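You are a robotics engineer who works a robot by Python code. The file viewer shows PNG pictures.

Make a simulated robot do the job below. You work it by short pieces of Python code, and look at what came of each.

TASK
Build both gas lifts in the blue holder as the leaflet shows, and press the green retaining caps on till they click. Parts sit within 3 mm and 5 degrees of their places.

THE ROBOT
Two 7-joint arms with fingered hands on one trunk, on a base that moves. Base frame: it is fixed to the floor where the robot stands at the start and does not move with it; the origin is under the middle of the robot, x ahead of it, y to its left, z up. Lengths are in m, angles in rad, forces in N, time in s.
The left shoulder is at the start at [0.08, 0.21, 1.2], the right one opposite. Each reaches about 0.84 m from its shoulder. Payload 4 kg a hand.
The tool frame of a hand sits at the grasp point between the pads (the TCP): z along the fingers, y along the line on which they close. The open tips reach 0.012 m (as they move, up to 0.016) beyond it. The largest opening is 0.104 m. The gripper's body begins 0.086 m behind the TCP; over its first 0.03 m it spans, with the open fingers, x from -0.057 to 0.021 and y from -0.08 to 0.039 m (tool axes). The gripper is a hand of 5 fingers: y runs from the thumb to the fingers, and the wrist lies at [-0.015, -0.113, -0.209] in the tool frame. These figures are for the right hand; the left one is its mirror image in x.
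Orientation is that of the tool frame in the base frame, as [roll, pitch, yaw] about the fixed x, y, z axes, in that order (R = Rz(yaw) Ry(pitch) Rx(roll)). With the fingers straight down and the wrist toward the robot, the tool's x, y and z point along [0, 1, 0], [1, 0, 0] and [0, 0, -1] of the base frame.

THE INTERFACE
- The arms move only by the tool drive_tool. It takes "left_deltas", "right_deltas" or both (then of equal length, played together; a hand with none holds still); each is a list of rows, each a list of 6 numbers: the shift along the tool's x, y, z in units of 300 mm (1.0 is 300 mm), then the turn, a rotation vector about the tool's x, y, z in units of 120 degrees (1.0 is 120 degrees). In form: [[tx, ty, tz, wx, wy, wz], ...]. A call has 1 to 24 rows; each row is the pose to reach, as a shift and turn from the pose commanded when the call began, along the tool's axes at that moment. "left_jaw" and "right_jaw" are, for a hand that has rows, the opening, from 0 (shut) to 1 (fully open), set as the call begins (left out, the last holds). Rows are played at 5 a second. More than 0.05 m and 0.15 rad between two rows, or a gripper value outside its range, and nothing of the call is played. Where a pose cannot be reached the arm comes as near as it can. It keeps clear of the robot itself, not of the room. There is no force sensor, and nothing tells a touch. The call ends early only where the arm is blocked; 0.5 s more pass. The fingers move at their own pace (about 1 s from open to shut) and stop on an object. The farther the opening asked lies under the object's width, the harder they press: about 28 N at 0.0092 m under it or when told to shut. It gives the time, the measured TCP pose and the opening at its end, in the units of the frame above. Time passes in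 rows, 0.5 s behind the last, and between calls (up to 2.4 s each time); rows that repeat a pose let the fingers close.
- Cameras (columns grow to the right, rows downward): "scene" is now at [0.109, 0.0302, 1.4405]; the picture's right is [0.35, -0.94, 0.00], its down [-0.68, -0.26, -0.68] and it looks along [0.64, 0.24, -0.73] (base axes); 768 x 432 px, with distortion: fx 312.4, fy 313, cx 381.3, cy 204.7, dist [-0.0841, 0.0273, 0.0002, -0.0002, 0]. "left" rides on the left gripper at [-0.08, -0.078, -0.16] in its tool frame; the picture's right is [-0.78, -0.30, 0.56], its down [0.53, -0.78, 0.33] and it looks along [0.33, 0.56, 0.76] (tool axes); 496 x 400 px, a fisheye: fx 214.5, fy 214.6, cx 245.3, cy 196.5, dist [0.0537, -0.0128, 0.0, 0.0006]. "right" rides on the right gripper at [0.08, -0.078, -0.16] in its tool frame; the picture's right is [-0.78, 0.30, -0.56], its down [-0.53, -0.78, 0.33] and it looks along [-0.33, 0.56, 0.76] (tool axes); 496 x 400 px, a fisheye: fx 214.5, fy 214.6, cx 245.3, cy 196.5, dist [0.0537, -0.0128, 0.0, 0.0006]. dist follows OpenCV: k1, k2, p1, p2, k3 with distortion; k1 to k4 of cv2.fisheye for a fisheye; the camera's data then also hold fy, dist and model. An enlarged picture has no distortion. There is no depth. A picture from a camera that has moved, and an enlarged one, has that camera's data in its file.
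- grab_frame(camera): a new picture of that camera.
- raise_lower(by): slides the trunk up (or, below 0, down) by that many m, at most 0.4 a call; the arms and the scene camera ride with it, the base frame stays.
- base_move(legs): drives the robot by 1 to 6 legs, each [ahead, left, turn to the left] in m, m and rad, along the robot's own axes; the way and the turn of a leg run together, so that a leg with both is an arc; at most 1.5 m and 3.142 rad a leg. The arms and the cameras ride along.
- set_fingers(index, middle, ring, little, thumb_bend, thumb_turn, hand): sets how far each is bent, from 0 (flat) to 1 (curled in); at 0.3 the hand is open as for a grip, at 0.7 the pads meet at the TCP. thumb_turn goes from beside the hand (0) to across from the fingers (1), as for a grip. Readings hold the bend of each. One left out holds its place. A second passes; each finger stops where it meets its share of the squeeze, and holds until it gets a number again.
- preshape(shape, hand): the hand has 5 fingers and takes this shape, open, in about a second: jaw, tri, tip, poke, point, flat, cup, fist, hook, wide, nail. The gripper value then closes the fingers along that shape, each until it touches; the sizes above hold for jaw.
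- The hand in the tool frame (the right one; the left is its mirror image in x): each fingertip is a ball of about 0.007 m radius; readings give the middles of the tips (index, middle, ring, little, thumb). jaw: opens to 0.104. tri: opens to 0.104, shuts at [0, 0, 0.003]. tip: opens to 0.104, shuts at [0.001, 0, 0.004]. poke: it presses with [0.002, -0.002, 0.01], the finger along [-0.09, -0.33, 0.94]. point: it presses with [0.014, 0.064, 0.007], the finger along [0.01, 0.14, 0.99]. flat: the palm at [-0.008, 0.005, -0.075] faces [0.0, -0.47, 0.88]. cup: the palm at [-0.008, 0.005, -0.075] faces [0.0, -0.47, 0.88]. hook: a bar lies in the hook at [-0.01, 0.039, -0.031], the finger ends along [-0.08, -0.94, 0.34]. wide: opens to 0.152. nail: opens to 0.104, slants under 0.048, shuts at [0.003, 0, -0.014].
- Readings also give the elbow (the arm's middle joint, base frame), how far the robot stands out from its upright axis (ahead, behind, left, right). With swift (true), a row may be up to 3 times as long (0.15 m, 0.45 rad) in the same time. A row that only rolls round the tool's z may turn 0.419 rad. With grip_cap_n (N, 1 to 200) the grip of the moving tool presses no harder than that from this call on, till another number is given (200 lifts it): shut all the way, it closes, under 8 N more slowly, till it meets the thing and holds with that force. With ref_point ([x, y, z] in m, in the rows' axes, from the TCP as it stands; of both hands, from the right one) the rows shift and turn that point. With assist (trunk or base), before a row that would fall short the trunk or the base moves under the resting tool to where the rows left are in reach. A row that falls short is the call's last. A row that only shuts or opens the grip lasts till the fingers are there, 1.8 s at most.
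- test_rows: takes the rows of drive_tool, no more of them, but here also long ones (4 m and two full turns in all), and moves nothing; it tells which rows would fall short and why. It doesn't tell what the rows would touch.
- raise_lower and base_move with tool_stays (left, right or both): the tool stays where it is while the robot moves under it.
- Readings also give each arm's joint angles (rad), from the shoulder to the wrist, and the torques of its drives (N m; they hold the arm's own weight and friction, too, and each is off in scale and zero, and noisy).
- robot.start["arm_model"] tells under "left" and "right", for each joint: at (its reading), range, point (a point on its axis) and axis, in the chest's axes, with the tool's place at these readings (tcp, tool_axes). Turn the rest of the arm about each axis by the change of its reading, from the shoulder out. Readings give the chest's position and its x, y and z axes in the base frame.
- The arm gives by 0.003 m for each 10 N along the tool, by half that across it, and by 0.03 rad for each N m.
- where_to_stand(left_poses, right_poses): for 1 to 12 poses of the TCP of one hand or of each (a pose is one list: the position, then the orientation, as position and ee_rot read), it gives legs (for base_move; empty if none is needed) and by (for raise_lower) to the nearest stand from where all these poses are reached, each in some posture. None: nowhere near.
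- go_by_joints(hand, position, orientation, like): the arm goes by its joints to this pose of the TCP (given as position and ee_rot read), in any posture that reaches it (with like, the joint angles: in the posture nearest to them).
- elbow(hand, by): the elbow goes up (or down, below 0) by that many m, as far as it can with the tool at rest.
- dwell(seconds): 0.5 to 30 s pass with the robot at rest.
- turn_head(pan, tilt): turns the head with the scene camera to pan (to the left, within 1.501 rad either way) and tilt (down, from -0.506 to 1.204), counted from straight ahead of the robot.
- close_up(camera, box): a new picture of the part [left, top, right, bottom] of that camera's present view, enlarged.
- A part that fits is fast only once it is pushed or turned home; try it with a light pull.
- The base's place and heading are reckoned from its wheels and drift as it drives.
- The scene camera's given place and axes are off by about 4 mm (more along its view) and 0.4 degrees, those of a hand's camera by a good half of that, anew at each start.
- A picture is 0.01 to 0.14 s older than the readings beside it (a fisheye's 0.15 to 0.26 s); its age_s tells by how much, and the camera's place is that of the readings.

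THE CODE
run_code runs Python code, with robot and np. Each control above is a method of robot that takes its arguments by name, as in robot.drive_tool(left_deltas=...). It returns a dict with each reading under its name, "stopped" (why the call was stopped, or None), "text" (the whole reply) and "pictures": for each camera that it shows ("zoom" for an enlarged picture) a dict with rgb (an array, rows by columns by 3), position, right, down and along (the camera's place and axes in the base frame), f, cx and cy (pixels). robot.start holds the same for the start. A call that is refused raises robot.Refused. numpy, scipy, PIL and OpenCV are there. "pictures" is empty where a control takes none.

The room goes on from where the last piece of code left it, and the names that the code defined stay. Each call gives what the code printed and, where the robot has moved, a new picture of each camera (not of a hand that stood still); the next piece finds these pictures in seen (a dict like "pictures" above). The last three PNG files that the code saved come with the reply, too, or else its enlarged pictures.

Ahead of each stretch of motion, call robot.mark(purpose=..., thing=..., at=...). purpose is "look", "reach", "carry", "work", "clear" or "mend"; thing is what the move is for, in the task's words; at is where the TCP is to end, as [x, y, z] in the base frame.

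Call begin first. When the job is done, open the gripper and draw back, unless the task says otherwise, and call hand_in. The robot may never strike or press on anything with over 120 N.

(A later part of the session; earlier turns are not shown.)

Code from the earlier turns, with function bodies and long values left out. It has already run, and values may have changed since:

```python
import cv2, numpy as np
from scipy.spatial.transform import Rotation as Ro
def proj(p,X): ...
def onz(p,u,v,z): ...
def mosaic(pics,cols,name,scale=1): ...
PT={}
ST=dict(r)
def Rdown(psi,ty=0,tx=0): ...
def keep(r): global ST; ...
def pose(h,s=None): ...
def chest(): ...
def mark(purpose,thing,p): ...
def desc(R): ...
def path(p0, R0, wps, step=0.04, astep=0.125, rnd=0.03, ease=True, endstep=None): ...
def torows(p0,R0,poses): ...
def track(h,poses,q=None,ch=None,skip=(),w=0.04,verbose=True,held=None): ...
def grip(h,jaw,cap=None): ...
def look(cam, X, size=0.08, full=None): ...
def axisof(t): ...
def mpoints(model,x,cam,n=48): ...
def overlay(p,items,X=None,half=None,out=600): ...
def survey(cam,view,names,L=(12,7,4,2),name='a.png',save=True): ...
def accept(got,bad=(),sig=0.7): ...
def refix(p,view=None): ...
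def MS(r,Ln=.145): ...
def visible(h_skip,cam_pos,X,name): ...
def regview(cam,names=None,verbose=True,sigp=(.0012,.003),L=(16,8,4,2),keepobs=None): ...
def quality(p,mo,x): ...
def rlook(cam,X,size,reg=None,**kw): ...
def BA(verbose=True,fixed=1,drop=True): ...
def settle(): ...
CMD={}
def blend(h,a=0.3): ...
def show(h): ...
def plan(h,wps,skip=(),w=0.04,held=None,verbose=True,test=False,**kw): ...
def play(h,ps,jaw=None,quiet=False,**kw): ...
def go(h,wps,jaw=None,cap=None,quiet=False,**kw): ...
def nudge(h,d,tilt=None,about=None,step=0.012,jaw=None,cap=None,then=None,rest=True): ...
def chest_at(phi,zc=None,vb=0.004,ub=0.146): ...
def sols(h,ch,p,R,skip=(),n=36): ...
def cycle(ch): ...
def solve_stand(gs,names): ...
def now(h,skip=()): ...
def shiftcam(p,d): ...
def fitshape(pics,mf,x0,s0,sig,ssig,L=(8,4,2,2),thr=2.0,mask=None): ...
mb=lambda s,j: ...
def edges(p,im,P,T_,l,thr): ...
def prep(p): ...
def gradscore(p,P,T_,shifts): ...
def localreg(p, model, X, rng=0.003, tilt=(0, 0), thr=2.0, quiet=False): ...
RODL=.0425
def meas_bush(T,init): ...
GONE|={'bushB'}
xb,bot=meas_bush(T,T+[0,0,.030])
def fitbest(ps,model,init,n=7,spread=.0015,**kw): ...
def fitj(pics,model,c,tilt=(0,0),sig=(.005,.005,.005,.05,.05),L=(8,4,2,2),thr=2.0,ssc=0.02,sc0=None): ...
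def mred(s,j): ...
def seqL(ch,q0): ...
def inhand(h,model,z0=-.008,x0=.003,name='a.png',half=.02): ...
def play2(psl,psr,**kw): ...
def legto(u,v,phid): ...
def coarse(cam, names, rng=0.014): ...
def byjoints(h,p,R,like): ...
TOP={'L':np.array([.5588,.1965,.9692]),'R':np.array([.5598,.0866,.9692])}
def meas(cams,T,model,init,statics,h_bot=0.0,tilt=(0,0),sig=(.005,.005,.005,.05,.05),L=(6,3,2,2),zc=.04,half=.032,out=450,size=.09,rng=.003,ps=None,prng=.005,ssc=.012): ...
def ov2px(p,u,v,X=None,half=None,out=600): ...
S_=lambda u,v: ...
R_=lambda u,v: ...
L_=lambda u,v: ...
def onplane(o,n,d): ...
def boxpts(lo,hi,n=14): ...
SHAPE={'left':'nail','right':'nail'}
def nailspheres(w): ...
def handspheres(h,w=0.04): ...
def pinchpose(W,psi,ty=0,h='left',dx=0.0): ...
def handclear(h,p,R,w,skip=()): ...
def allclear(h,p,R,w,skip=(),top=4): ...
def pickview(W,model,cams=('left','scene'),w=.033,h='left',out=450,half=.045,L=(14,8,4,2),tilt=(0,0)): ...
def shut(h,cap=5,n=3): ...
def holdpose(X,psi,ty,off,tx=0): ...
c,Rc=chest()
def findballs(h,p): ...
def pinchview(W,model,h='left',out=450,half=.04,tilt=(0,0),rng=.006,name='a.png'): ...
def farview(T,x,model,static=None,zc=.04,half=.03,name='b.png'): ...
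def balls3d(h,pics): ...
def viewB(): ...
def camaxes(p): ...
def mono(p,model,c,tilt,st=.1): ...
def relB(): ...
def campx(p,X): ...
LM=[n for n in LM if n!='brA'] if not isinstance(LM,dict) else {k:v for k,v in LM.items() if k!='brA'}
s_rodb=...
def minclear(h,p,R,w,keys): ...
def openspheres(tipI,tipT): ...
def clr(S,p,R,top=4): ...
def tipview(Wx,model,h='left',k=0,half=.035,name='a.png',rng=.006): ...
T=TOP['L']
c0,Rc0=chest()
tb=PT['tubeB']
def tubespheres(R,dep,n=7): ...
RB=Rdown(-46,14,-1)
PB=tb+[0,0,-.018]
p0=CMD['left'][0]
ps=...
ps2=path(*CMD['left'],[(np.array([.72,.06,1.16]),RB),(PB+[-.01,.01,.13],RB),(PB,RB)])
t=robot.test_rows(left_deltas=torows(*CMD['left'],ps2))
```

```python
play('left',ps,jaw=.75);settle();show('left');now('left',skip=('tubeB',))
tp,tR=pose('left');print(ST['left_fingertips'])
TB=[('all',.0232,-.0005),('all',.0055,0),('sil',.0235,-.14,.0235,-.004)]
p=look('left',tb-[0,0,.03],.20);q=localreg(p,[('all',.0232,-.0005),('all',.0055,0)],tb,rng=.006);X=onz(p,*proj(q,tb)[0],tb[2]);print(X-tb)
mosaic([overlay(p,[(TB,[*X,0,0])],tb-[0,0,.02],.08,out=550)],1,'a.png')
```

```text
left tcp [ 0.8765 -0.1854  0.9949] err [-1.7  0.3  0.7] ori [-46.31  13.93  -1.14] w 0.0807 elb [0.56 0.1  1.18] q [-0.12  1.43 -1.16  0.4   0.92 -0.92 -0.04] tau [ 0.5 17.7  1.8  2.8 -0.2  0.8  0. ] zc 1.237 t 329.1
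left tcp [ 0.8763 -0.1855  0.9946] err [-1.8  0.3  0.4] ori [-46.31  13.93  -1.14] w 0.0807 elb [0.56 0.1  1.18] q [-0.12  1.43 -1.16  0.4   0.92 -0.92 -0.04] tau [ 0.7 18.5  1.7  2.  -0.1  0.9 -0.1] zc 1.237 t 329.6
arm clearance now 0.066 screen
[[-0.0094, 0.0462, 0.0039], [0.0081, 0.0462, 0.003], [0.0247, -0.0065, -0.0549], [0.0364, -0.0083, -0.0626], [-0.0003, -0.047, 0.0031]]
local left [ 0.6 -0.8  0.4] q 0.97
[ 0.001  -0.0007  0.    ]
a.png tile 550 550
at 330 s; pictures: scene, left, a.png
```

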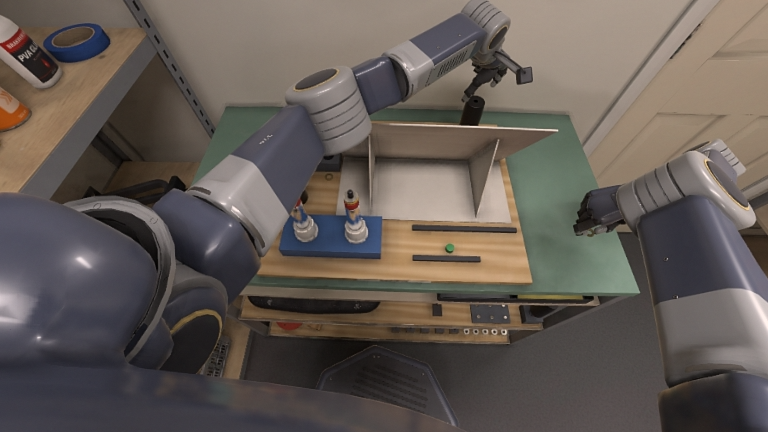

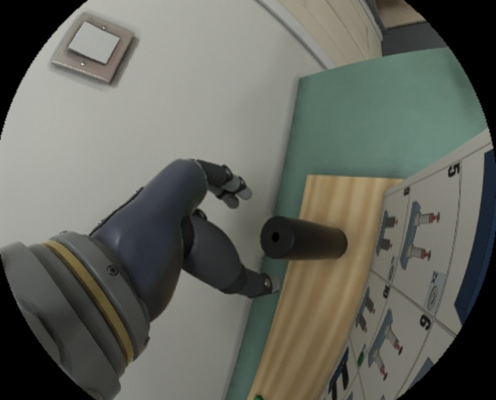

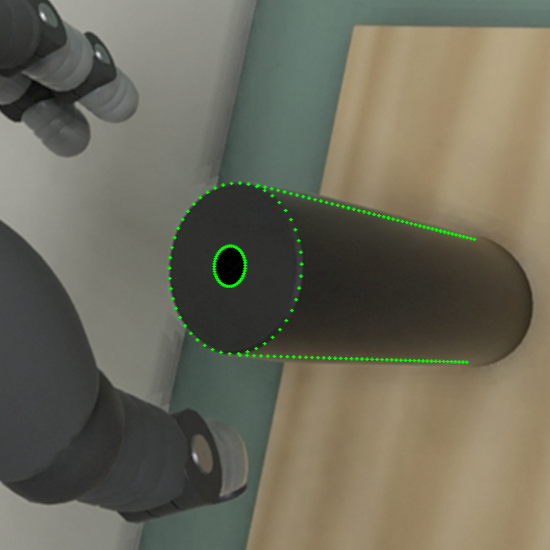

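```python
PB2=X+[0,0,-.0205]-RB@[-.0005,0,.0035]+[.001,0,0]
ps=plan('left',[(PB2+[0,0,.035],RB),(PB2,RB)],skip=('tubeB',),w=.08,step=.02,test=True)
play('left',ps);settle();show('left');now('left',skip=('tubeB',))
tp,tR=pose('left')
p=look('left',tb-[0,0,.03],.18);q=localreg(p,[('all',.0232,-.0005),('all',.0055,0)],X,rng=.006);X=onz(p,*proj(q,X)[0],tb[2])
F=np.array(ST['left_fingertips']);mid=tp+tR@((F[0]+F[1])/4+F[4]/2);print('axis - tips middle',np.round((X-mid)*1000,1),'tool',np.round(tR.T@((X-mid)*[1,1,0])*1000,1))
mosaic([overlay(p,[(TB,[*X,0,0])],tb-[0,0,.02],.07,out=550)],1,'a.png')
```

```text
rows 5 maxerr 0.0001 arm 0.030 screen hand 0.033 screen held 9.000 None end q [-0.21  1.37 -1.14  0.21  0.94 -0.77 -0.12] elbow [0.553 0.076 1.169]
every row is in reach
left tcp [ 0.8788 -0.1868  0.9432] err [-1.  -0.2  3. ] ori [-46.29  13.81  -1.08] w 0.0807 elb [0.55 0.09 1.17] q [-0.19  1.36 -1.13  0.26  0.91 -0.79 -0.09] tau [ 0.  18.4  1.2  2.   0.   1.  -0. ] zc 1.237 t 330.9
left tcp [ 0.8788 -0.1869  0.9435] err [-1.  -0.3  3.3] ori [-46.3   13.81  -1.14] w 0.0807 elb [0.55 0.09 1.17] q [-0.19  1.36 -1.13  0.26  0.91 -0.79 -0.09] tau [ 0.9 18.6  0.8  2.5 -0.   0.9  0. ] zc 1.237 t 331.4
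arm clearance now 0.031 screen
local left [-0.5  1.2 -0.4] q 0.76
axis - tips middle [-0.6  1.1 17. ] tool [ 0.3 -1.2  0.1]
a.png tile 550 550
at 331 s; pictures: scene, left, a.png
```

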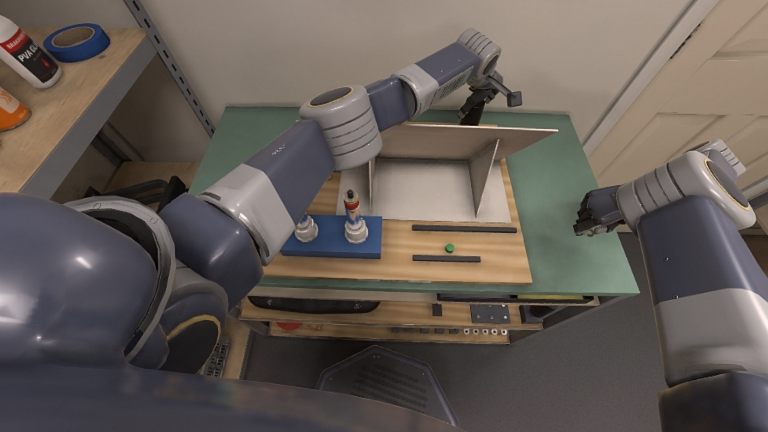

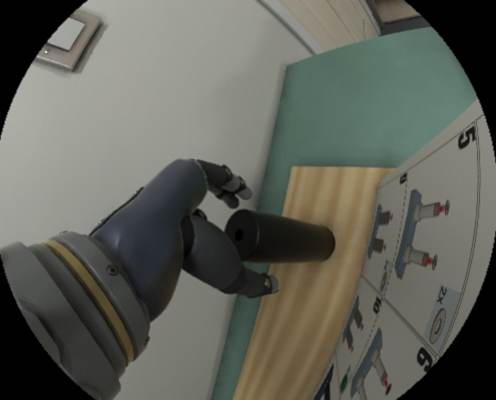

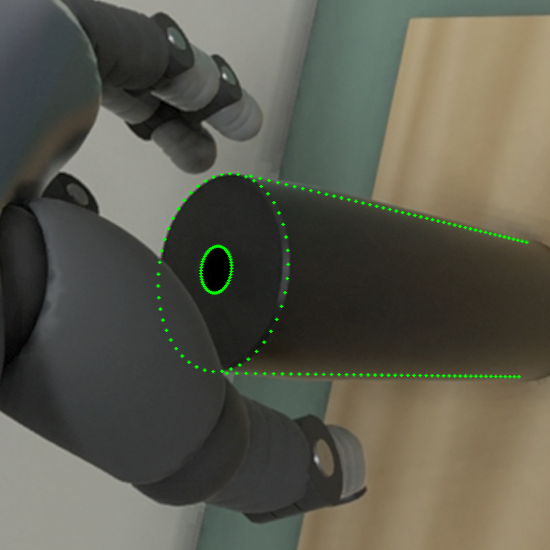

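```python
p0,R0=CMD['left'];p1=p0+[0,0,-.002]+R0@[0,-.001,0]
play('left',[(p1,R0)]*4,jaw=0.0,grip_cap_n=18);print(ST['left_fingertips'])
settle()
TBh=[((-100,100),.0236,-.0008),('all',.0055,0),('sil',.0238,-.135,.0238,-.03),((-70,70),.0238,-.1435)]
p=look('left',tb-[0,0,.05],.22)
x,s,Pm=fitj([p],TBh,X,sig=(.003,.003,.0005,.05,.05),ssc=1e-4);print(x[:3]-tb,np.degrees(x[3:5]),s)
mosaic([overlay(p,[(None,Pm[0])],tb-[0,0,.04],.09,out=600)],1,'a.png')
```

```text
left tcp [ 0.8789 -0.187   0.9398] err [-0.2 -1.1  1.6] ori [-46.3   13.81  -1.14] w 0.0573 elb [0.55 0.09 1.17] q [-0.18  1.36 -1.14  0.28  0.9  -0.79 -0.08] tau [ 0.6 18.5  0.7  2.1 -0.   0.9 -0. ] zc 1.237 t 332.6
[[-0.0091, 0.0348, 0.0037], [0.009, 0.0313, 0.0042], [0.0247, -0.0065, -0.0549], [0.0364, -0.0083, -0.0626], [0.0006, -0.0392, 0.0027]]
[-0.0027  0.0015  0.0015] [-0.0336  0.1009] [np.float64(3.0109704810086586)]
a.png tile 600 600
at 333 s; pictures: scene, left, a.png
```

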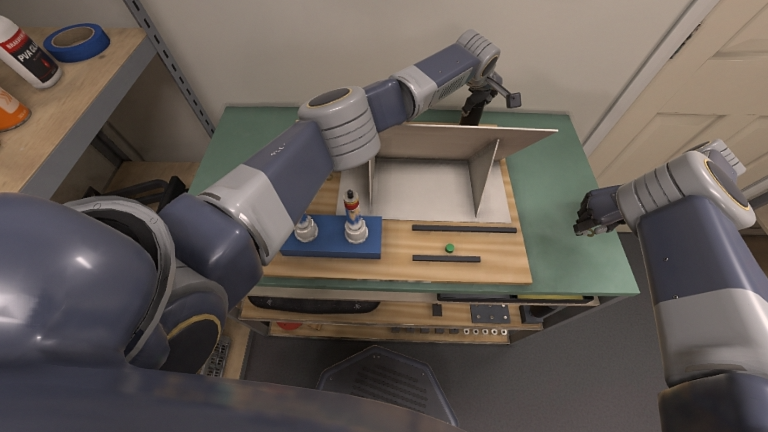

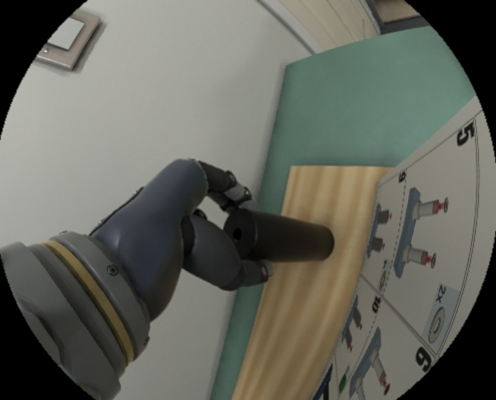

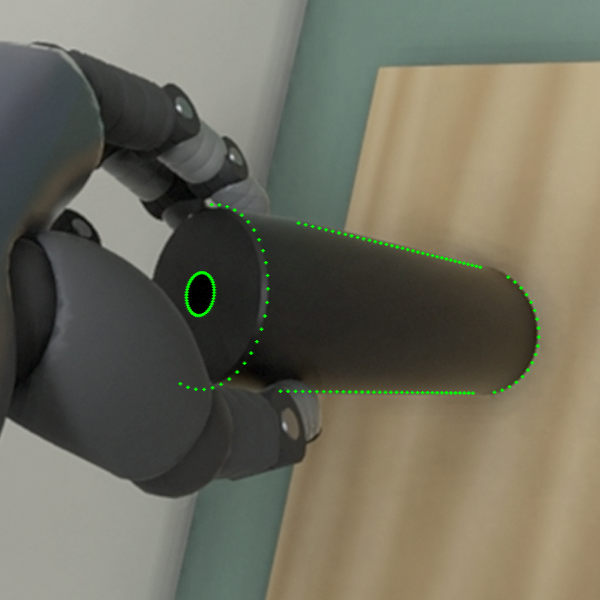

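```python
show('left');print(ST['left_fingertips'],ST['left_bend'])
p=look('left',tb-[0,0,.015],.11);tp,tR=pose('left');F=np.array(ST['left_fingertips'])@tR.T+tp
mosaic([overlay(p,[(TBh,x[:5]),(None,F[[0,1,4]])],tb-[0,0,.015],.055,out=600)],1,'a.png')
```

```text
left tcp [ 0.8791 -0.1871  0.9396] err [-0.1 -1.2  1.4] ori [-46.3   13.81  -1.14] w 0.0421 elb [0.55 0.09 1.17] q [-0.18  1.36 -1.14  0.28  0.9  -0.79 -0.08] tau [ 0.3 17.9  0.9  2.7 -0.   0.8  0. ] zc 1.237 t 333.4
[[-0.0085, 0.0275, 0.0039], [0.0094, 0.0262, 0.004], [0.0256, -0.0066, -0.0565], [0.0357, -0.0072, -0.0626], [0.0004, -0.031, 0.003]] [0.54, 0.55, 0.96, 0.97, 0.52, 1.0]
a.png tile 600 600
at 333 s; pictures: a.png
```

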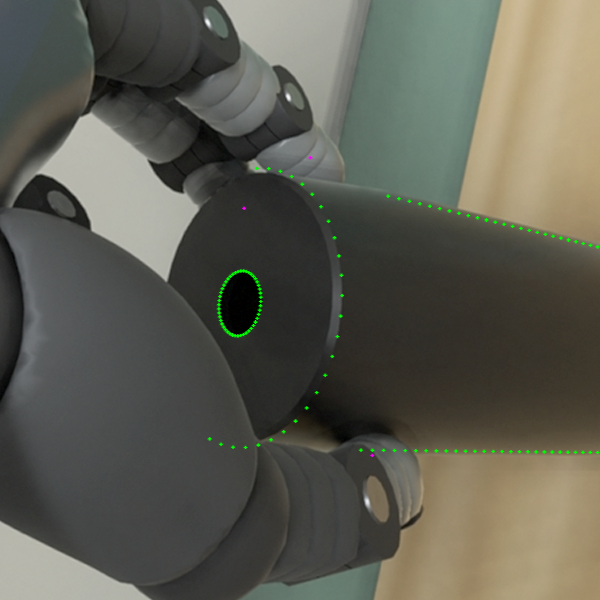

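```python
x,s,Pm=fitj([look('left',tb-[0,0,.05],.22)],TBh,x[:3],sig=(.003,.003,.0005,.05,.05),ssc=1e-4)
tp,tR=pose('left');topT=tR.T@(x[:3]-tp);axT=tR.T@axisof(x[3:5]);print(topT,axT)
mark('carry','black tube',tp+[0,0,.15])
keep(robot.raise_lower(by=.15))
for h in ('left','right'): CMD[h]=(CMD[h][0]+[0,0,.15],CMD[h][1])
GONE.add('tubeB');LM.remove('tubeB')
settle();show('left');show('right')
def tubeinhand(name='a.png'):
    tp,tR=pose('left');c=tp+tR@topT;a=tR@axT
    p=look('left',c-a*.05,.22);x,s,Pm=fitj([p],TBh,c,tilt=(np.arcsin(a[0]),np.arcsin(a[1])),sig=(.003,.003,.001,.1,.1),L=(12,8,4,2,2),ssc=1e-4)
    print('top in tool',np.round(tR.T@(x[:3]-tp)*1000,1),'axis',np.round(tR.T@axisof(x[3:5]),3),'tilt',np.round(np.degrees(x[3:5]),2),s)
    if name: mosaic([overlay(p,[(None,Pm[0])],c-a*.04,.09,out=500)],1,name)
    return tR.T@(x[:3]-tp),tR.T@axisof(x[3:5])
topT,axT=tubeinhand()
```

```text
[ 0.0039 -0.0042 -0.0189] [ 0.2395  0.018  -0.9707]
left tcp [ 0.8783 -0.1874  1.0914] err [-0.8 -1.5  3.2] ori [-46.29  13.81  -1.08] w 0.0383 elb [0.56 0.09 1.32] q [-0.17  1.37 -1.22  0.3   0.97 -0.8  -0.06] tau [ 0.3 20.9  1.6  2.1 -0.1  1.3 -0. ] zc 1.384 t 336.3
right tcp [ 0.5776 -0.4273  1.0065] err [ 2.6 -2.3  1.5] ori [97.97  0.17  0.03] w 0.0141 elb [ 0.44 -0.31  1.33] q [ 0.14  1.37  1.98  0.47 -1.53 -1.77 -2.62] tau [ 0.6 19.6 -1.8 -1.1  0.3 -0.8  0.1] zc 1.384 t 336.3
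top in tool [  2.1  -3.  -16.6] axis [ 0.202  0.01  -0.979] tilt [-1.92 -1.11] [np.float64(2.957966732541259)]
a.png tile 500 500
at 336 s; pictures: scene, right, left, a.png
```

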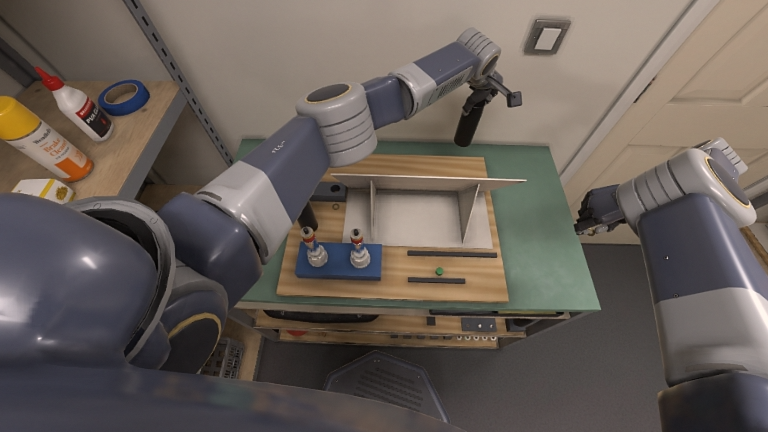

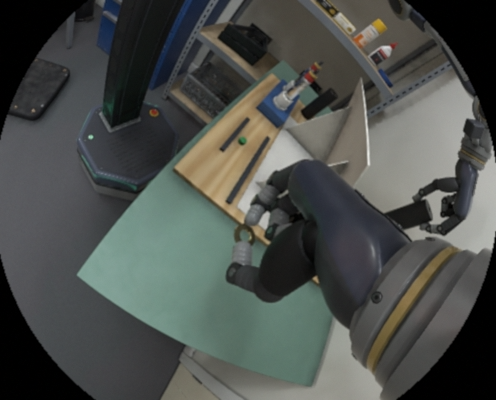

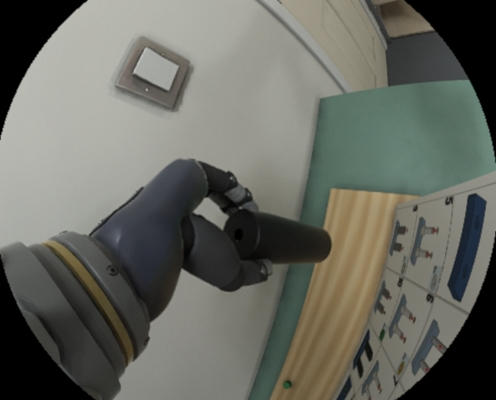

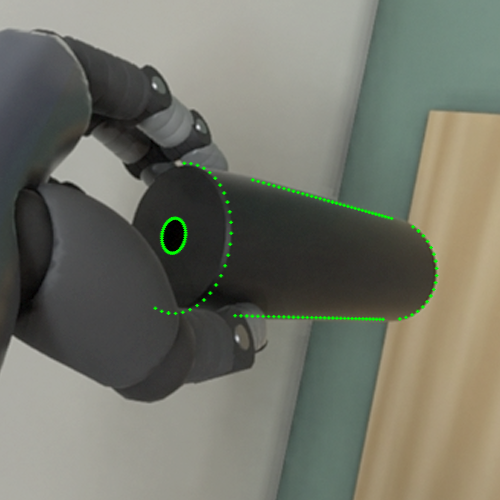

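```python
print(ST['left_fingertips'])
T=TOP['R'];LT=.1435
def tubepose(top,psi,topT,axT):
    R=Rdown(psi);a=R@axT;k=np.cross(a,[0,0,1.]);R=Ro.from_rotvec(k/np.linalg.norm(k)*np.arccos(a[2])).as_matrix()@R
    return np.array(top)-R@topT,R
P,R=tubepose(T+[0,0,RODL+.02+LT],-62,topT,axT);print(P,desc(R))
hs=[[*(topT-axT*(.02+k*.0175)),.0245] for k in range(7)]
p0,R0=CMD['left']
ps=plan('left',[(p0+[-.02,.015,.13],None),(np.array([.78,-.10,1.25]),None),(np.array([.60,.06,1.25]),R),(P+[0,0,.035],R),(P,R)],w=.047,held=hs,test=True,step=.035)
o=track('left',ps,skip=tuple(GONE),w=.047,verbose=False,held=hs);print([('%.3f'%k[3][0],k[3][1]) for k in o])
if min(k[3][0] for k in o[:-2])>.02 and min(k[1][0] for k in o)>.03 and max(k[0] for k in o)<.002:
    mark('carry','black tube',P)
    play('left',ps);settle();show('left');print(ST['left_fingertips'])
    topT,axT=tubeinhand()
```

```text
[[-0.0094, 0.0261, 0.0037], [0.0096, 0.0246, 0.0038], [0.025, -0.0041, -0.0663], [0.0375, -0.006, -0.0702], [0.0004, -0.031, 0.003]]
[0.5624 0.0844 1.1586] [-62.06  11.65  -0.56]
rows 19 maxerr 0.0001 arm 0.126 shelf hand 0.089 wall held 0.014 liftR end q [ 1.32  1.   -1.42  2.34  1.   -1.41 -0.01] elbow [0.4   0.423 1.22 ]
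every row is in reach
[('0.122', 'screen'), ('0.134', 'screen'), ('0.143', 'wall'), ('0.150', 'wall'), ('0.152', 'screen'), ('0.137', 'screen'), ('0.120', 'screen'), ('0.102', 'screen'), ('0.081', 'screen'), ('0.061', 'screen'), ('0.046', 'screen'), ('0.038', 'screen'), ('0.040', 'screen'), ('0.051', 'screen'), ('0.059', 'screen'), ('0.063', 'screen'), ('0.047', 'liftR'), ('0.024', 'liftR'), ('0.014', 'liftR')]
left tcp [0.5608 0.082  1.1596] err [-1.6 -2.4  1. ] ori [-61.92  11.92  -0.65] w 0.0378 elb [0.4  0.43 1.22] q [ 1.3   1.01 -1.43  2.35  0.98 -1.4   0.02] tau [ 0.   6.8  3.6  1.7 -0.4  1.2  0. ] zc 1.386 t 341.2
left tcp [0.5606 0.082  1.1596] err [-1.8 -2.4  1. ] ori [-61.92  11.8   -0.65] w 0.0378 elb [0.4  0.43 1.22] q [ 1.3   1.01 -1.43  2.35  0.98 -1.4   0.02] tau [ 0.2  7.3  4.1  2.1 -0.3  1.2  0. ] zc 1.386 t 341.7
[[-0.0097, 0.0253, 0.004], [0.0076, 0.0246, 0.0046], [0.025, -0.0041, -0.0663], [0.0375, -0.006, -0.0702], [-0.0015, -0.0317, 0.0024]]
top in tool [  3.   -3.4 -16.2] axis [ 0.187  0.014 -0.982] tilt [-0.83 -0.6 ] [np.float64(3.0715280539795486)]
a.png tile 500 500
at 342 s; pictures: scene, left, a.png
```

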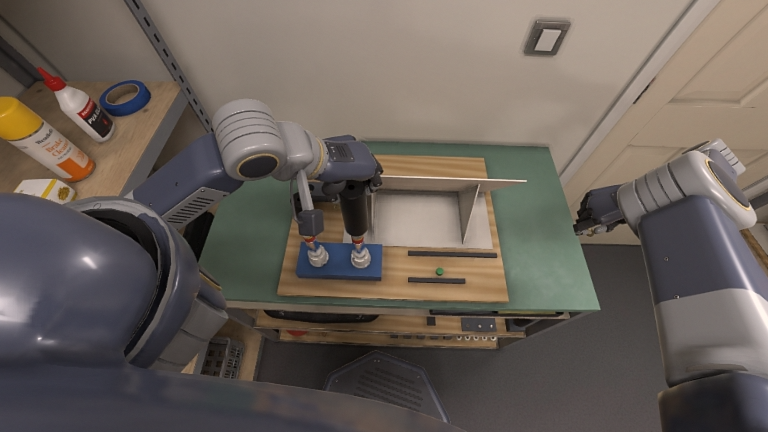

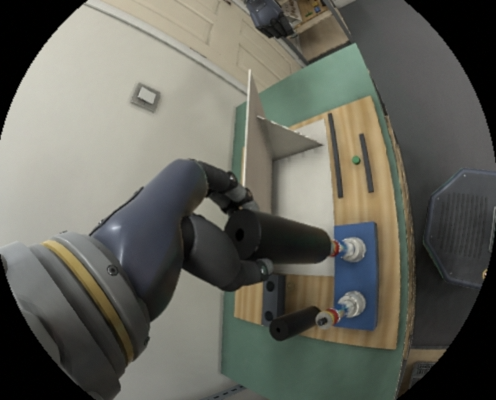

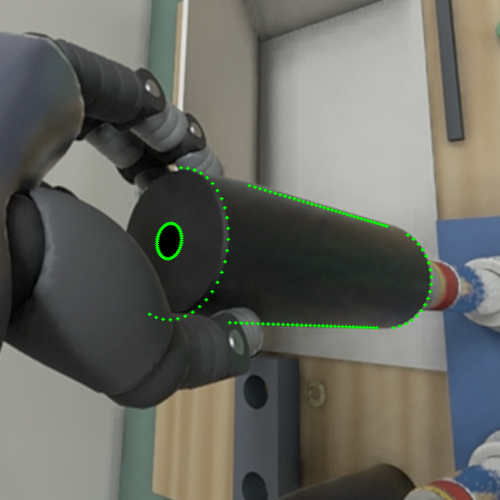

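```python
BZ=.890-T[2]
def mbush(s,j=0): return [((-110,110),s[0],s[1]-.002),((-110,110),s[0]-.002,s[1]),('sil',s[0],s[3]+.004,s[0],s[1]-.004),((-90,90),s[2],s[3]),((-70,70),s[2],s[3]-.004)]
pics=[look(c,T+[0,0,-.095],.09) for c in ('left','scene','right')]
pics=[localreg(p,mbush([.0213,BZ,.025,-.116]),T,rng=.005) for p in pics]
xb=fitshape(pics,mbush,[*T,0,0],[.0213,BZ,.025,-.116],(.002,.002,1e-5,1e-5,1e-5),(.002,.002,.002,.002),L=(4,3,2,2))
mosaic([overlay(p,[(mbush(xb[5:]),xb[:5])],T+[0,0,-.095],.04,out=450) for p in pics],3,'b.png')
tp,tR=pose('left');c=tp+tR@topT
pics2=[look(cn,T+[0,0,.08],.26) for cn in ('left','scene','right')]
mosaic([overlay(p,[(TBh,[*c,0,0]),(s_rodb,[*T,0,0])],T+[0,0,.09],.12,out=450) for p in pics2],3,'a.png')
```

```text
local left [1.2 0.6 0.5] q 0.73
local scene [-0.4  0.  -0.2] q 0.74
local right [-1.6  0.6  1.5] q 0.65
Traceback (most recent call last):
  File "code167", line 5, in <module>
    xb=fitshape(pics,mbush,[*T,0,0],[.0213,BZ,.025,-.116],(.002,.002,1e-5,1e-5,1e-5),(.002,.002,.002,.002),L=(4,3,2,2))
  File "code47", line 17, in fitshape
    x=least_squares(res,x,loss='cauchy',f_scale=max(0.6,l/4),x_scale=[1e-3]*3+[1e-2]*2+[1e-3]*len(s0)).x
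      ~~~~~~~~~~~~~^^^^^^^^^^^^^^^^^^^^^^^^^^^^^^^^^^^^^^^^^^^^^^^^^^^^^^^^^^^^^^^^^^^^^^^^^^^^^^^^^^^
  File "code47", line 16, in <lambda>
    res=lambda x:np.concatenate([(((proj(p,mpoints(mf(x[5:],j),x,p['position'])[0])-tq)*nr).sum(1))[ok] for j,p,tq,nr,ok in D]+[(x-x0)/sg])
                                    ~~~~~~~~~~~~~~~~~~~~~~~~~~~~~~~~~~~~~~~~~~~~~~~^~~
ValueError: operands could not be broadcast together with shapes (116,2) (118,2)
at 342 s; pictures: 1100_zoom.png, 1102_zoom.png, 1104_zoom.png
```

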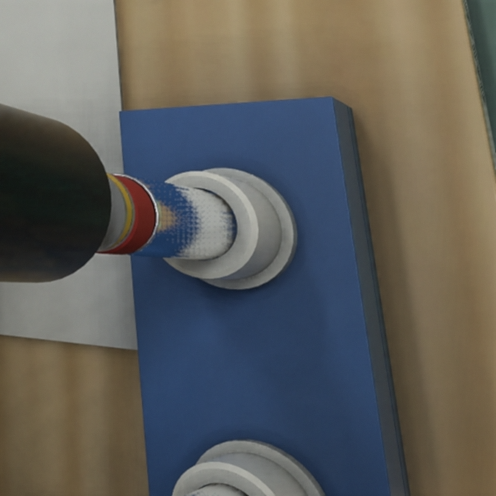

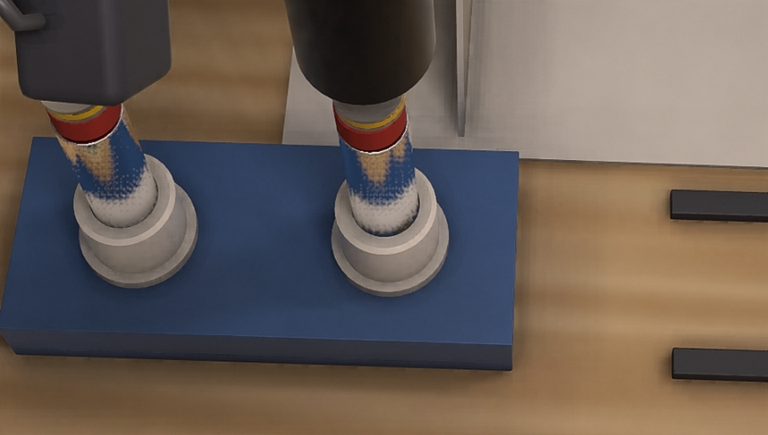

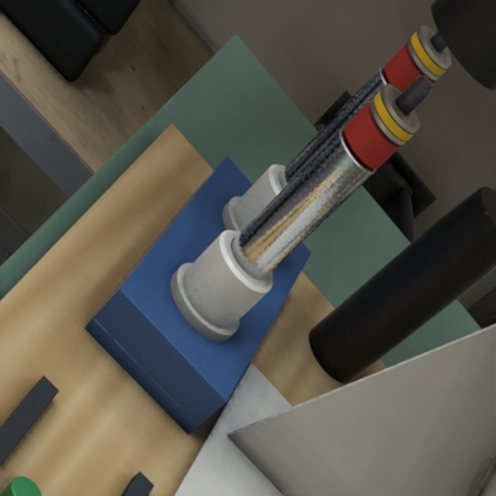

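```python
def mbush(s,j=0): return [((-110,110),s[0],s[1]-.002),((-110,110),s[0]-.002,s[1]),('sil',s[0],-.111,s[0],-.085),((-90,90),s[2],s[3]),((-70,70),s[2],s[3]-.004)]
xb=fitshape(pics,mbush,[*T,0,0],[.0213,BZ,.025,-.116],(.002,.002,1e-5,1e-5,1e-5),(.002,.002,.002,.002),L=(4,3,2,2))
mosaic([overlay(p,[(mbush(xb[5:]),xb[:5])],T+[0,0,-.095],.04,out=450) for p in pics],3,'b.png')
tp,tR=pose('left');c=tp+tR@topT
pics2=[look(cn,T+[0,0,.08],.26) for cn in ('left','scene','right')]
mosaic([overlay(p,[(TBh,[*c,0,0]),(s_rodb,[*T,0,0])],T+[0,0,.09],.12,out=450) for p in pics2],3,'a.png')
```

```text
fit [0.5598 0.0866 0.9692] [0. 0.] shape [  21.33  -79.25   25.47 -113.49] inl 292/332
b.png tile 450 450
a.png tile 450 450
at 342 s; pictures: b.png, a.png
```

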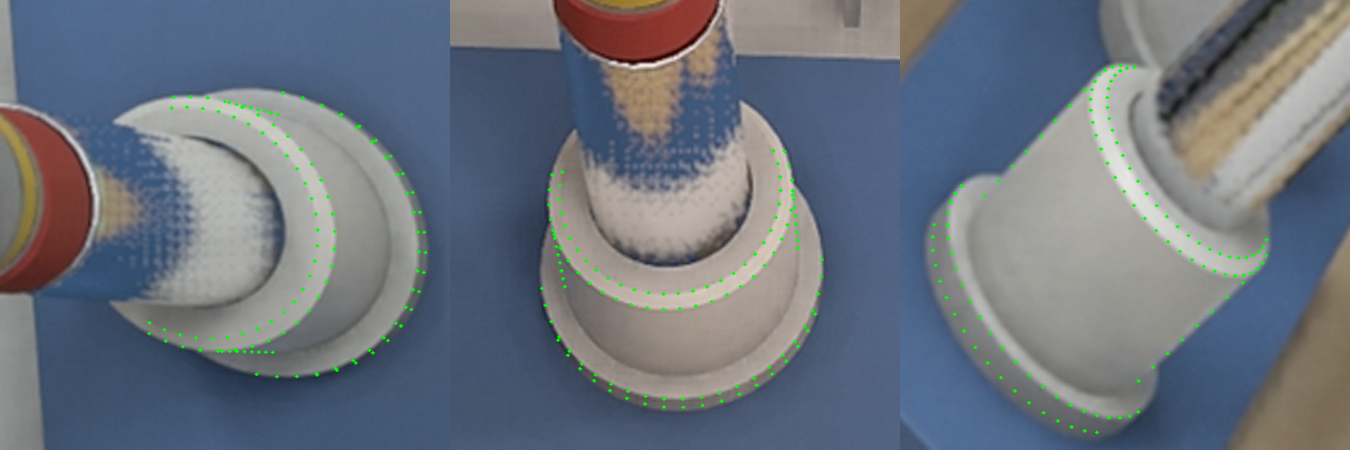

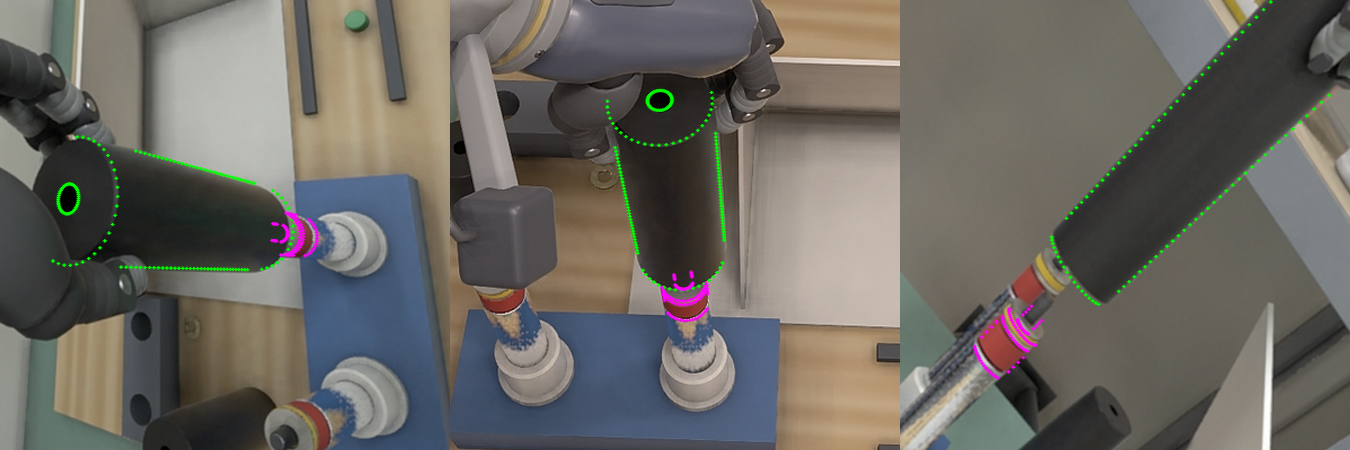

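```python
MB=mbush([.0213,-.07925,.0255,-.1135])
MBlow=[('sil',.0213,-.111,.0213,-.090),((-100,100),.0255,-.1135),((-70,70),.0255,-.1195),((-60,60),.0213,-.1135)]
TBt=[((-100,100),.0236,-.0008),('all',.0055,0),('sil',.0237,-.138,.0237,-.035),((-75,75),.0237,-.1435)]
TBs=[('sil',.0237,-.138,.0237,-.04),((-75,75),.0237,-.1435)]
def tubemeas(T,c,tilt,stat=None,cams=('left','scene','right'),zc=None,half=.10):
    stat=MB if stat is None else stat
    mid=(np.array(c)+T+[0,0,-.12])/2;size=(c[2]-T[2]+.12)*.9+.05
    pics=[localreg(look(cn,mid,size),stat,T,rng=.004) for cn in cams]
    ms=[TBs if cn=='right' else TBt for cn in cams]
    x,s,P=fitj(pics,ms,c,tilt=tilt,sig=(.004,.004,.004,.05,.05),L=(8,4,2,2),ssc=.004)
    b=x[:3]-axisof(x[3:5])*LT
    print('top-axis',np.round((x[:2]-T[:2])*1000,1),'z %.4f'%x[2],'| bottom-axis',np.round((b[:2]-T[:2])*1000,1),'z %.4f'%b[2],'tilt',np.round(np.degrees(x[3:5]),2),'scale',np.round(x[5:],3),np.round(s,2))
    mosaic([overlay(p,[(stat,[*T,0,0]),(None,Pj)],mid if zc is None else np.array([T[0],T[1],zc]),half,out=450) for p,Pj in zip(pics,P)],len(cams),'a.png')
    return x,b
a=tR@axT
xt,bt=tubemeas(T,c,a[:2]/a[2],half=.15)
e=bt-T
if np.linalg.norm(e[:2])<.008:
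    dz=.900-bt[2]
    mark('carry','black tube',CMD['left'][0]+[-e[0],-e[1],dz-.045])
    nudge('left',[-e[0],-e[1],-.008],tilt=xt[3:5],about=bt,then=[0,0,dz+.008],step=.02)
    xt,bt=tubemeas(T,np.array([T[0],T[1],xt[2]+dz]),(0,0),stat=MBlow)
```

```text
local left [ 1.4 -0.   0.6] q 0.79
local scene [-0.   0.3  0. ] q 0.63
local right [-2.   0.6  1.3] q 0.58
top-axis [-1.5 -2.2] z 1.1755 | bottom-axis [ 0.9 -0.8] z 1.0320 tilt [-0.98 -0.6 ] scale [ 0.011  0.012 -0.004] [3.09 3.   3.43]
a.png tile 450 450
left tcp [0.5633 0.086  1.0272] err [-0.3 -0.4  0.6] ori [-62.    10.71  -0.54] w 0.0378 elb [0.32 0.42 1.18] q [ 1.64  0.8  -2.01  2.15  0.65 -1.02 -0.21] tau [0.4 4.9 3.2 5.6 0.1 1.2 0. ] zc 1.386 t 344.5
local left [ 1.4 -0.4  0.9] q 0.70
local scene [-0.2  0.1 -0.1] q 0.65
local right [-1.5  0.6  1.4] q 0.80
top-axis [-0.7  1. ] z 1.0459 | bottom-axis [1.4 1.4] z 0.9024 tilt [-0.84 -0.14] scale [0.03  0.021 0.014] [2.31 2.48 3.11]
a.png tile 450 450
at 344 s; pictures: scene, left, a.png
```

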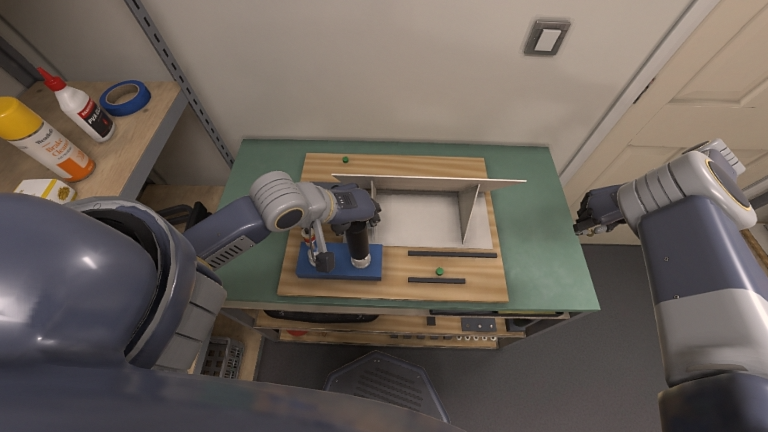

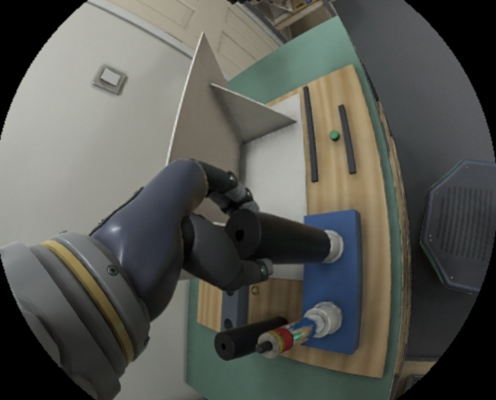

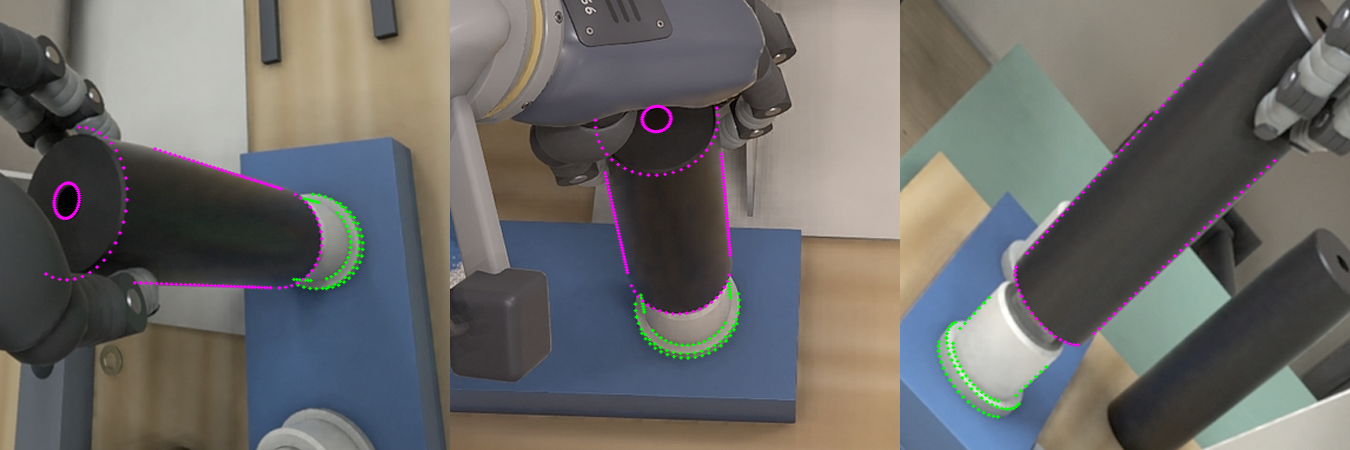

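```python
def tubelow(T,b,tilt,R0=.024,stat=None,half=.04,ssig=1e-5,cams=('left','scene','right')):
    stat=MBlow if stat is None else stat;mid=np.array([T[0],T[1],(b[2]+.87)/2])
    pics=[localreg(look(cn,mid+[0,0,.03],.15),stat,T,rng=.004) for cn in cams]
    mf=lambda s,j:[('sil',s[0],.003,s[0],.085),((-80,80),s[0],0)]
    x=fitshape(pics,mf,[*b,*tilt],[R0],(.003,.003,.003,.03,.03),(ssig,),L=(5,3,2,2))
    print('bottom-axis',np.round((x[:2]-T[:2])*1000,1),'z %.4f'%x[2])
    mosaic([overlay(p,[(stat,[*T,0,0]),(mf(x[5:],0),x[:5])],mid,half,out=450) for p in pics],len(cams),'a.png');return x
xl=tubelow(T,bt-[0,0,.002],xt[3:5],ssig=.001)
```

```text
local left [ 1.3 -0.3  0.8] q 0.77
local scene [-0.2  0.1 -0.1] q 0.76
local right [-1.7  0.6  1.5] q 0.78
fit [0.5607 0.0874 0.901 ] [-0.16  0.35] shape [24.74] inl 188/223
bottom-axis [0.9 0.8] z 0.9010
a.png tile 450 450
at 344 s; pictures: a.png
```

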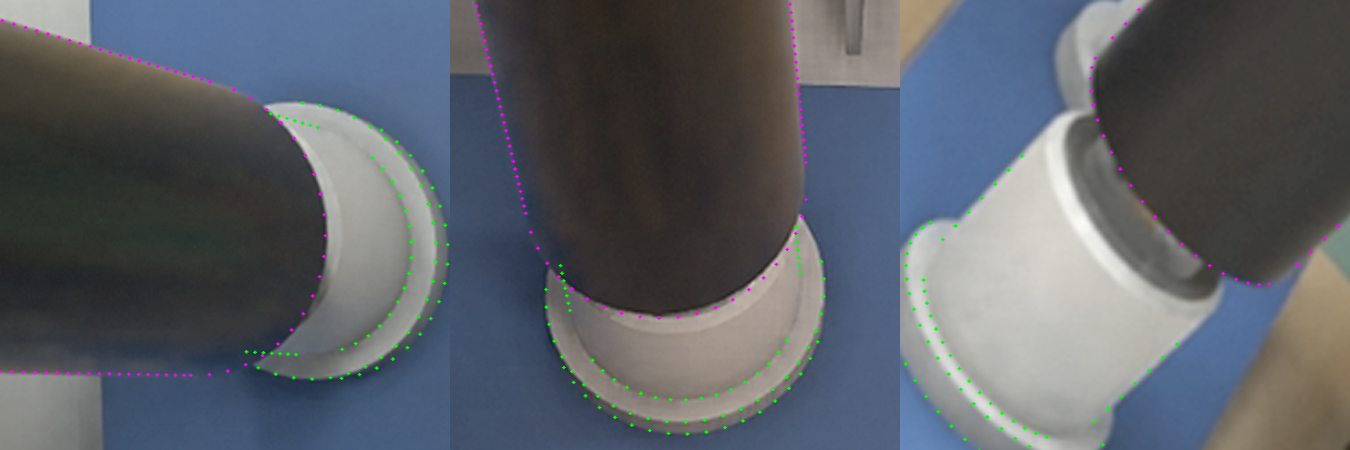

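```python
TBt=[((-100,100),.0243,-.0012),('all',.0055,0),('sil',.0247,-.138,.0247,-.035),((-75,75),.0247,-.1445)]
TBs=[('sil',.0247,-.138,.0247,-.04),((-75,75),.0247,-.1445)];LT=.1445
nudge('left',[-.0006,-.0008,-.003],then=[0,0,-.021],step=.006)
MBlow2=[('sil',.0213,-.111,.0213,-.100),((-100,100),.0255,-.1135),((-70,70),.0255,-.1195),((-60,60),.0213,-.1135)]
xt,bt=tubemeas(T,np.array([T[0],T[1],xt[2]-.024]),(0,0),stat=MBlow2)
p=look('left',xt[:3],.06);mosaic([overlay(p,[],xt[:3],.03,out=400)],1,'b.png')
```

```text
left tcp [0.5621 0.0864 1.0028] err [-0.9  0.8  0.2] ori [-62.05  10.66  -0.54] w 0.0378 elb [0.32 0.43 1.19] q [ 1.63  0.84 -2.1   2.09  0.61 -0.9  -0.16] tau [ 0.6  4.8  3.3  5.6 -0.   1.2  0. ] zc 1.385 t 346.4
local left [-0.1  0.5 -0.1] q 0.59
local scene [-0.1  0.9  0. ] q 0.66
local right [-1.5  0.8  1.9] q 0.78
top-axis [1. 1.] z 1.0177 | bottom-axis [ 0.1 -0.3] z 0.8732 tilt [0.34 0.51] scale [-0.009 -0.009 -0.013] [2.74 2.09 3.15]
a.png tile 450 450
b.png tile 400 400
at 346 s; pictures: scene, left, a.png, b.png
```

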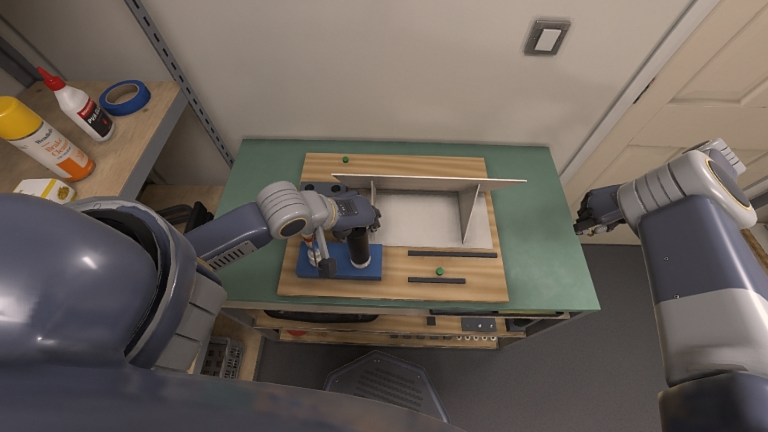

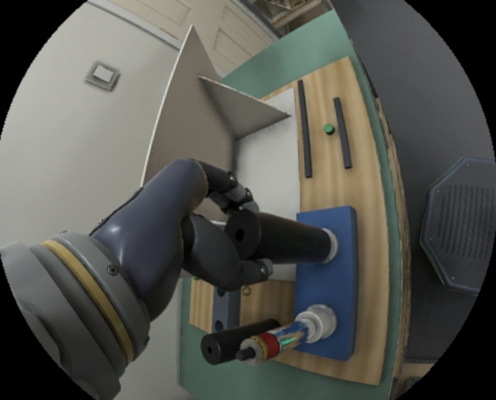

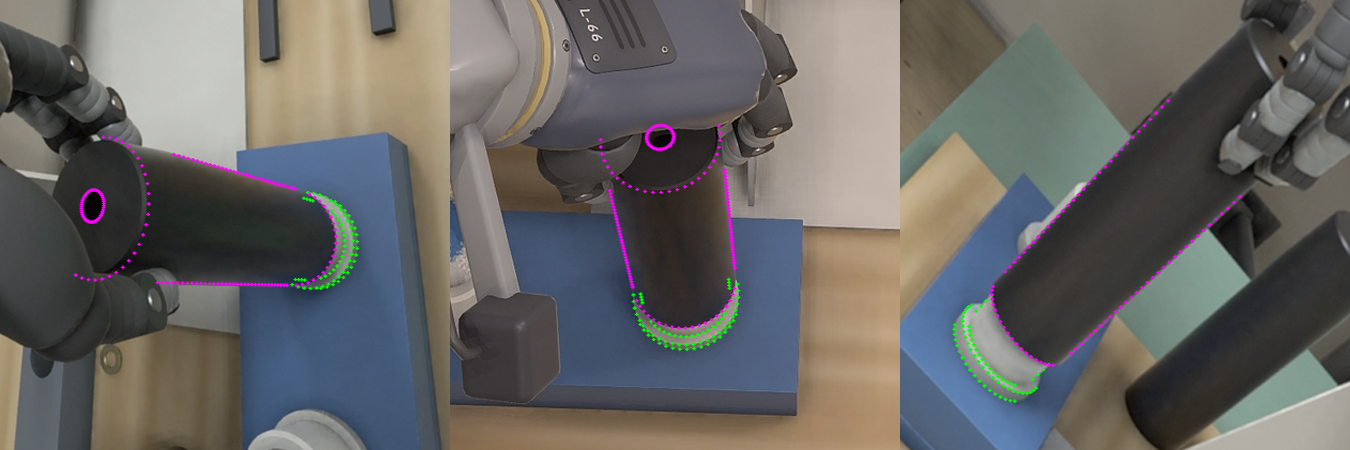

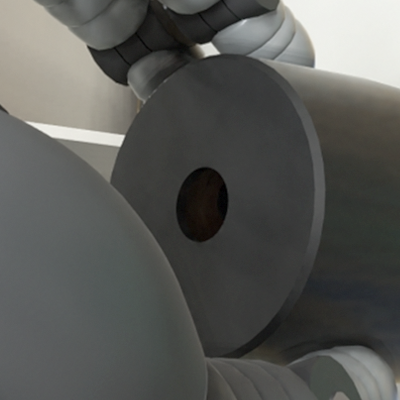

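```python
LT=.143;TBt=[((-100,100),.0243,-.0012),('all',.0055,0),('sil',.0246,-.138,.0246,-.035),((-75,75),.0246,-.143)];TBs=[('sil',.0246,-.138,.0246,-.04),((-75,75),.0246,-.143)]
nudge('left',[-.0003,-.0009,-.002],then=[0,0,-.010],step=.004)
tp,tR=pose('left');c=tp+tR@topT
mosaic([overlay(look('left',c,.06),[],c,.03,out=450),overlay(look('right',T+[0,0,-.1],.09),[],T+[0,0,-.1],.04,out=450)],2,'a.png')
```

```text
left tcp [0.5633 0.086  0.9923] err [0.6 1.3 1.7] ori [-62.    10.71  -0.54] w 0.0388 elb [0.32 0.43 1.19] q [ 1.64  0.83 -2.13  2.07  0.59 -0.87 -0.16] tau [ 0.6  5.   3.5  5.9 -0.1  1.3  0. ] zc 1.385 t 348.3
a.png tile 450 450
at 348 s; pictures: scene, left, a.png
```

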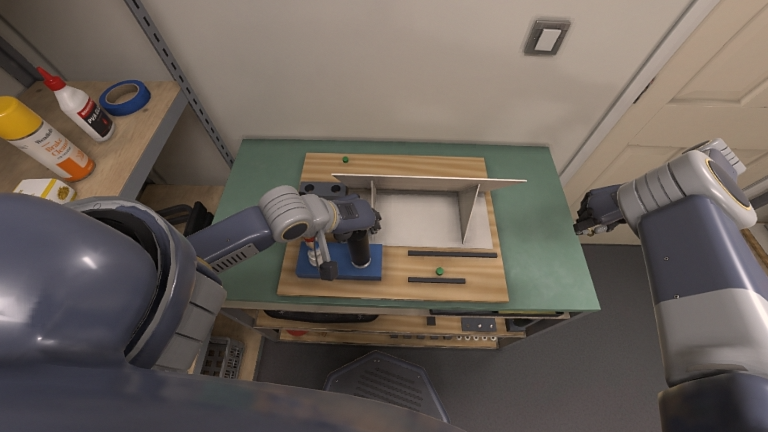

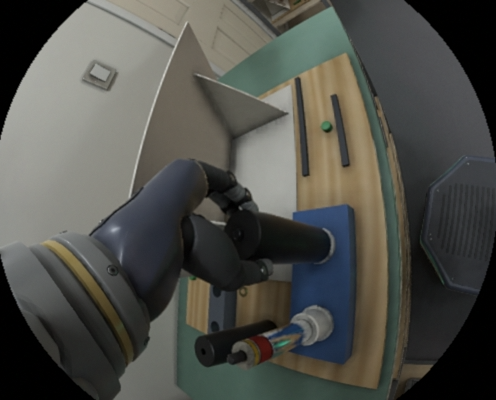

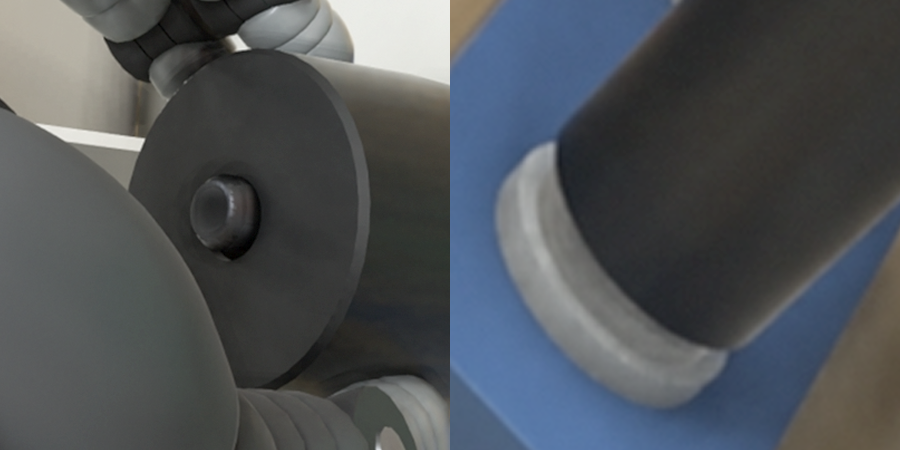

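```python
nudge('left',[0,0,-.0095],step=.004)
tp,tR=pose('left');c=tp+tR@topT
mosaic([overlay(look('left',c,.06),[],c,.03,out=450),overlay(look('right',T+[0,0,-.1],.09),[],T+[0,0,-.1],.04,out=450)],2,'a.png')
```

```text
left tcp [0.5627 0.0844 0.9837] err [-0.  -0.3  2.6] ori [-62.05  10.66  -0.82] w 0.0336 elb [0.32 0.43 1.19] q [ 1.64  0.82 -2.14  2.04  0.58 -0.85 -0.17] tau [ 0.7  5.4  2.5  3.4 -0.1  0.6 -0.1] zc 1.385 t 350.3
a.png tile 450 450
at 350 s; pictures: scene, right, left, a.png
```

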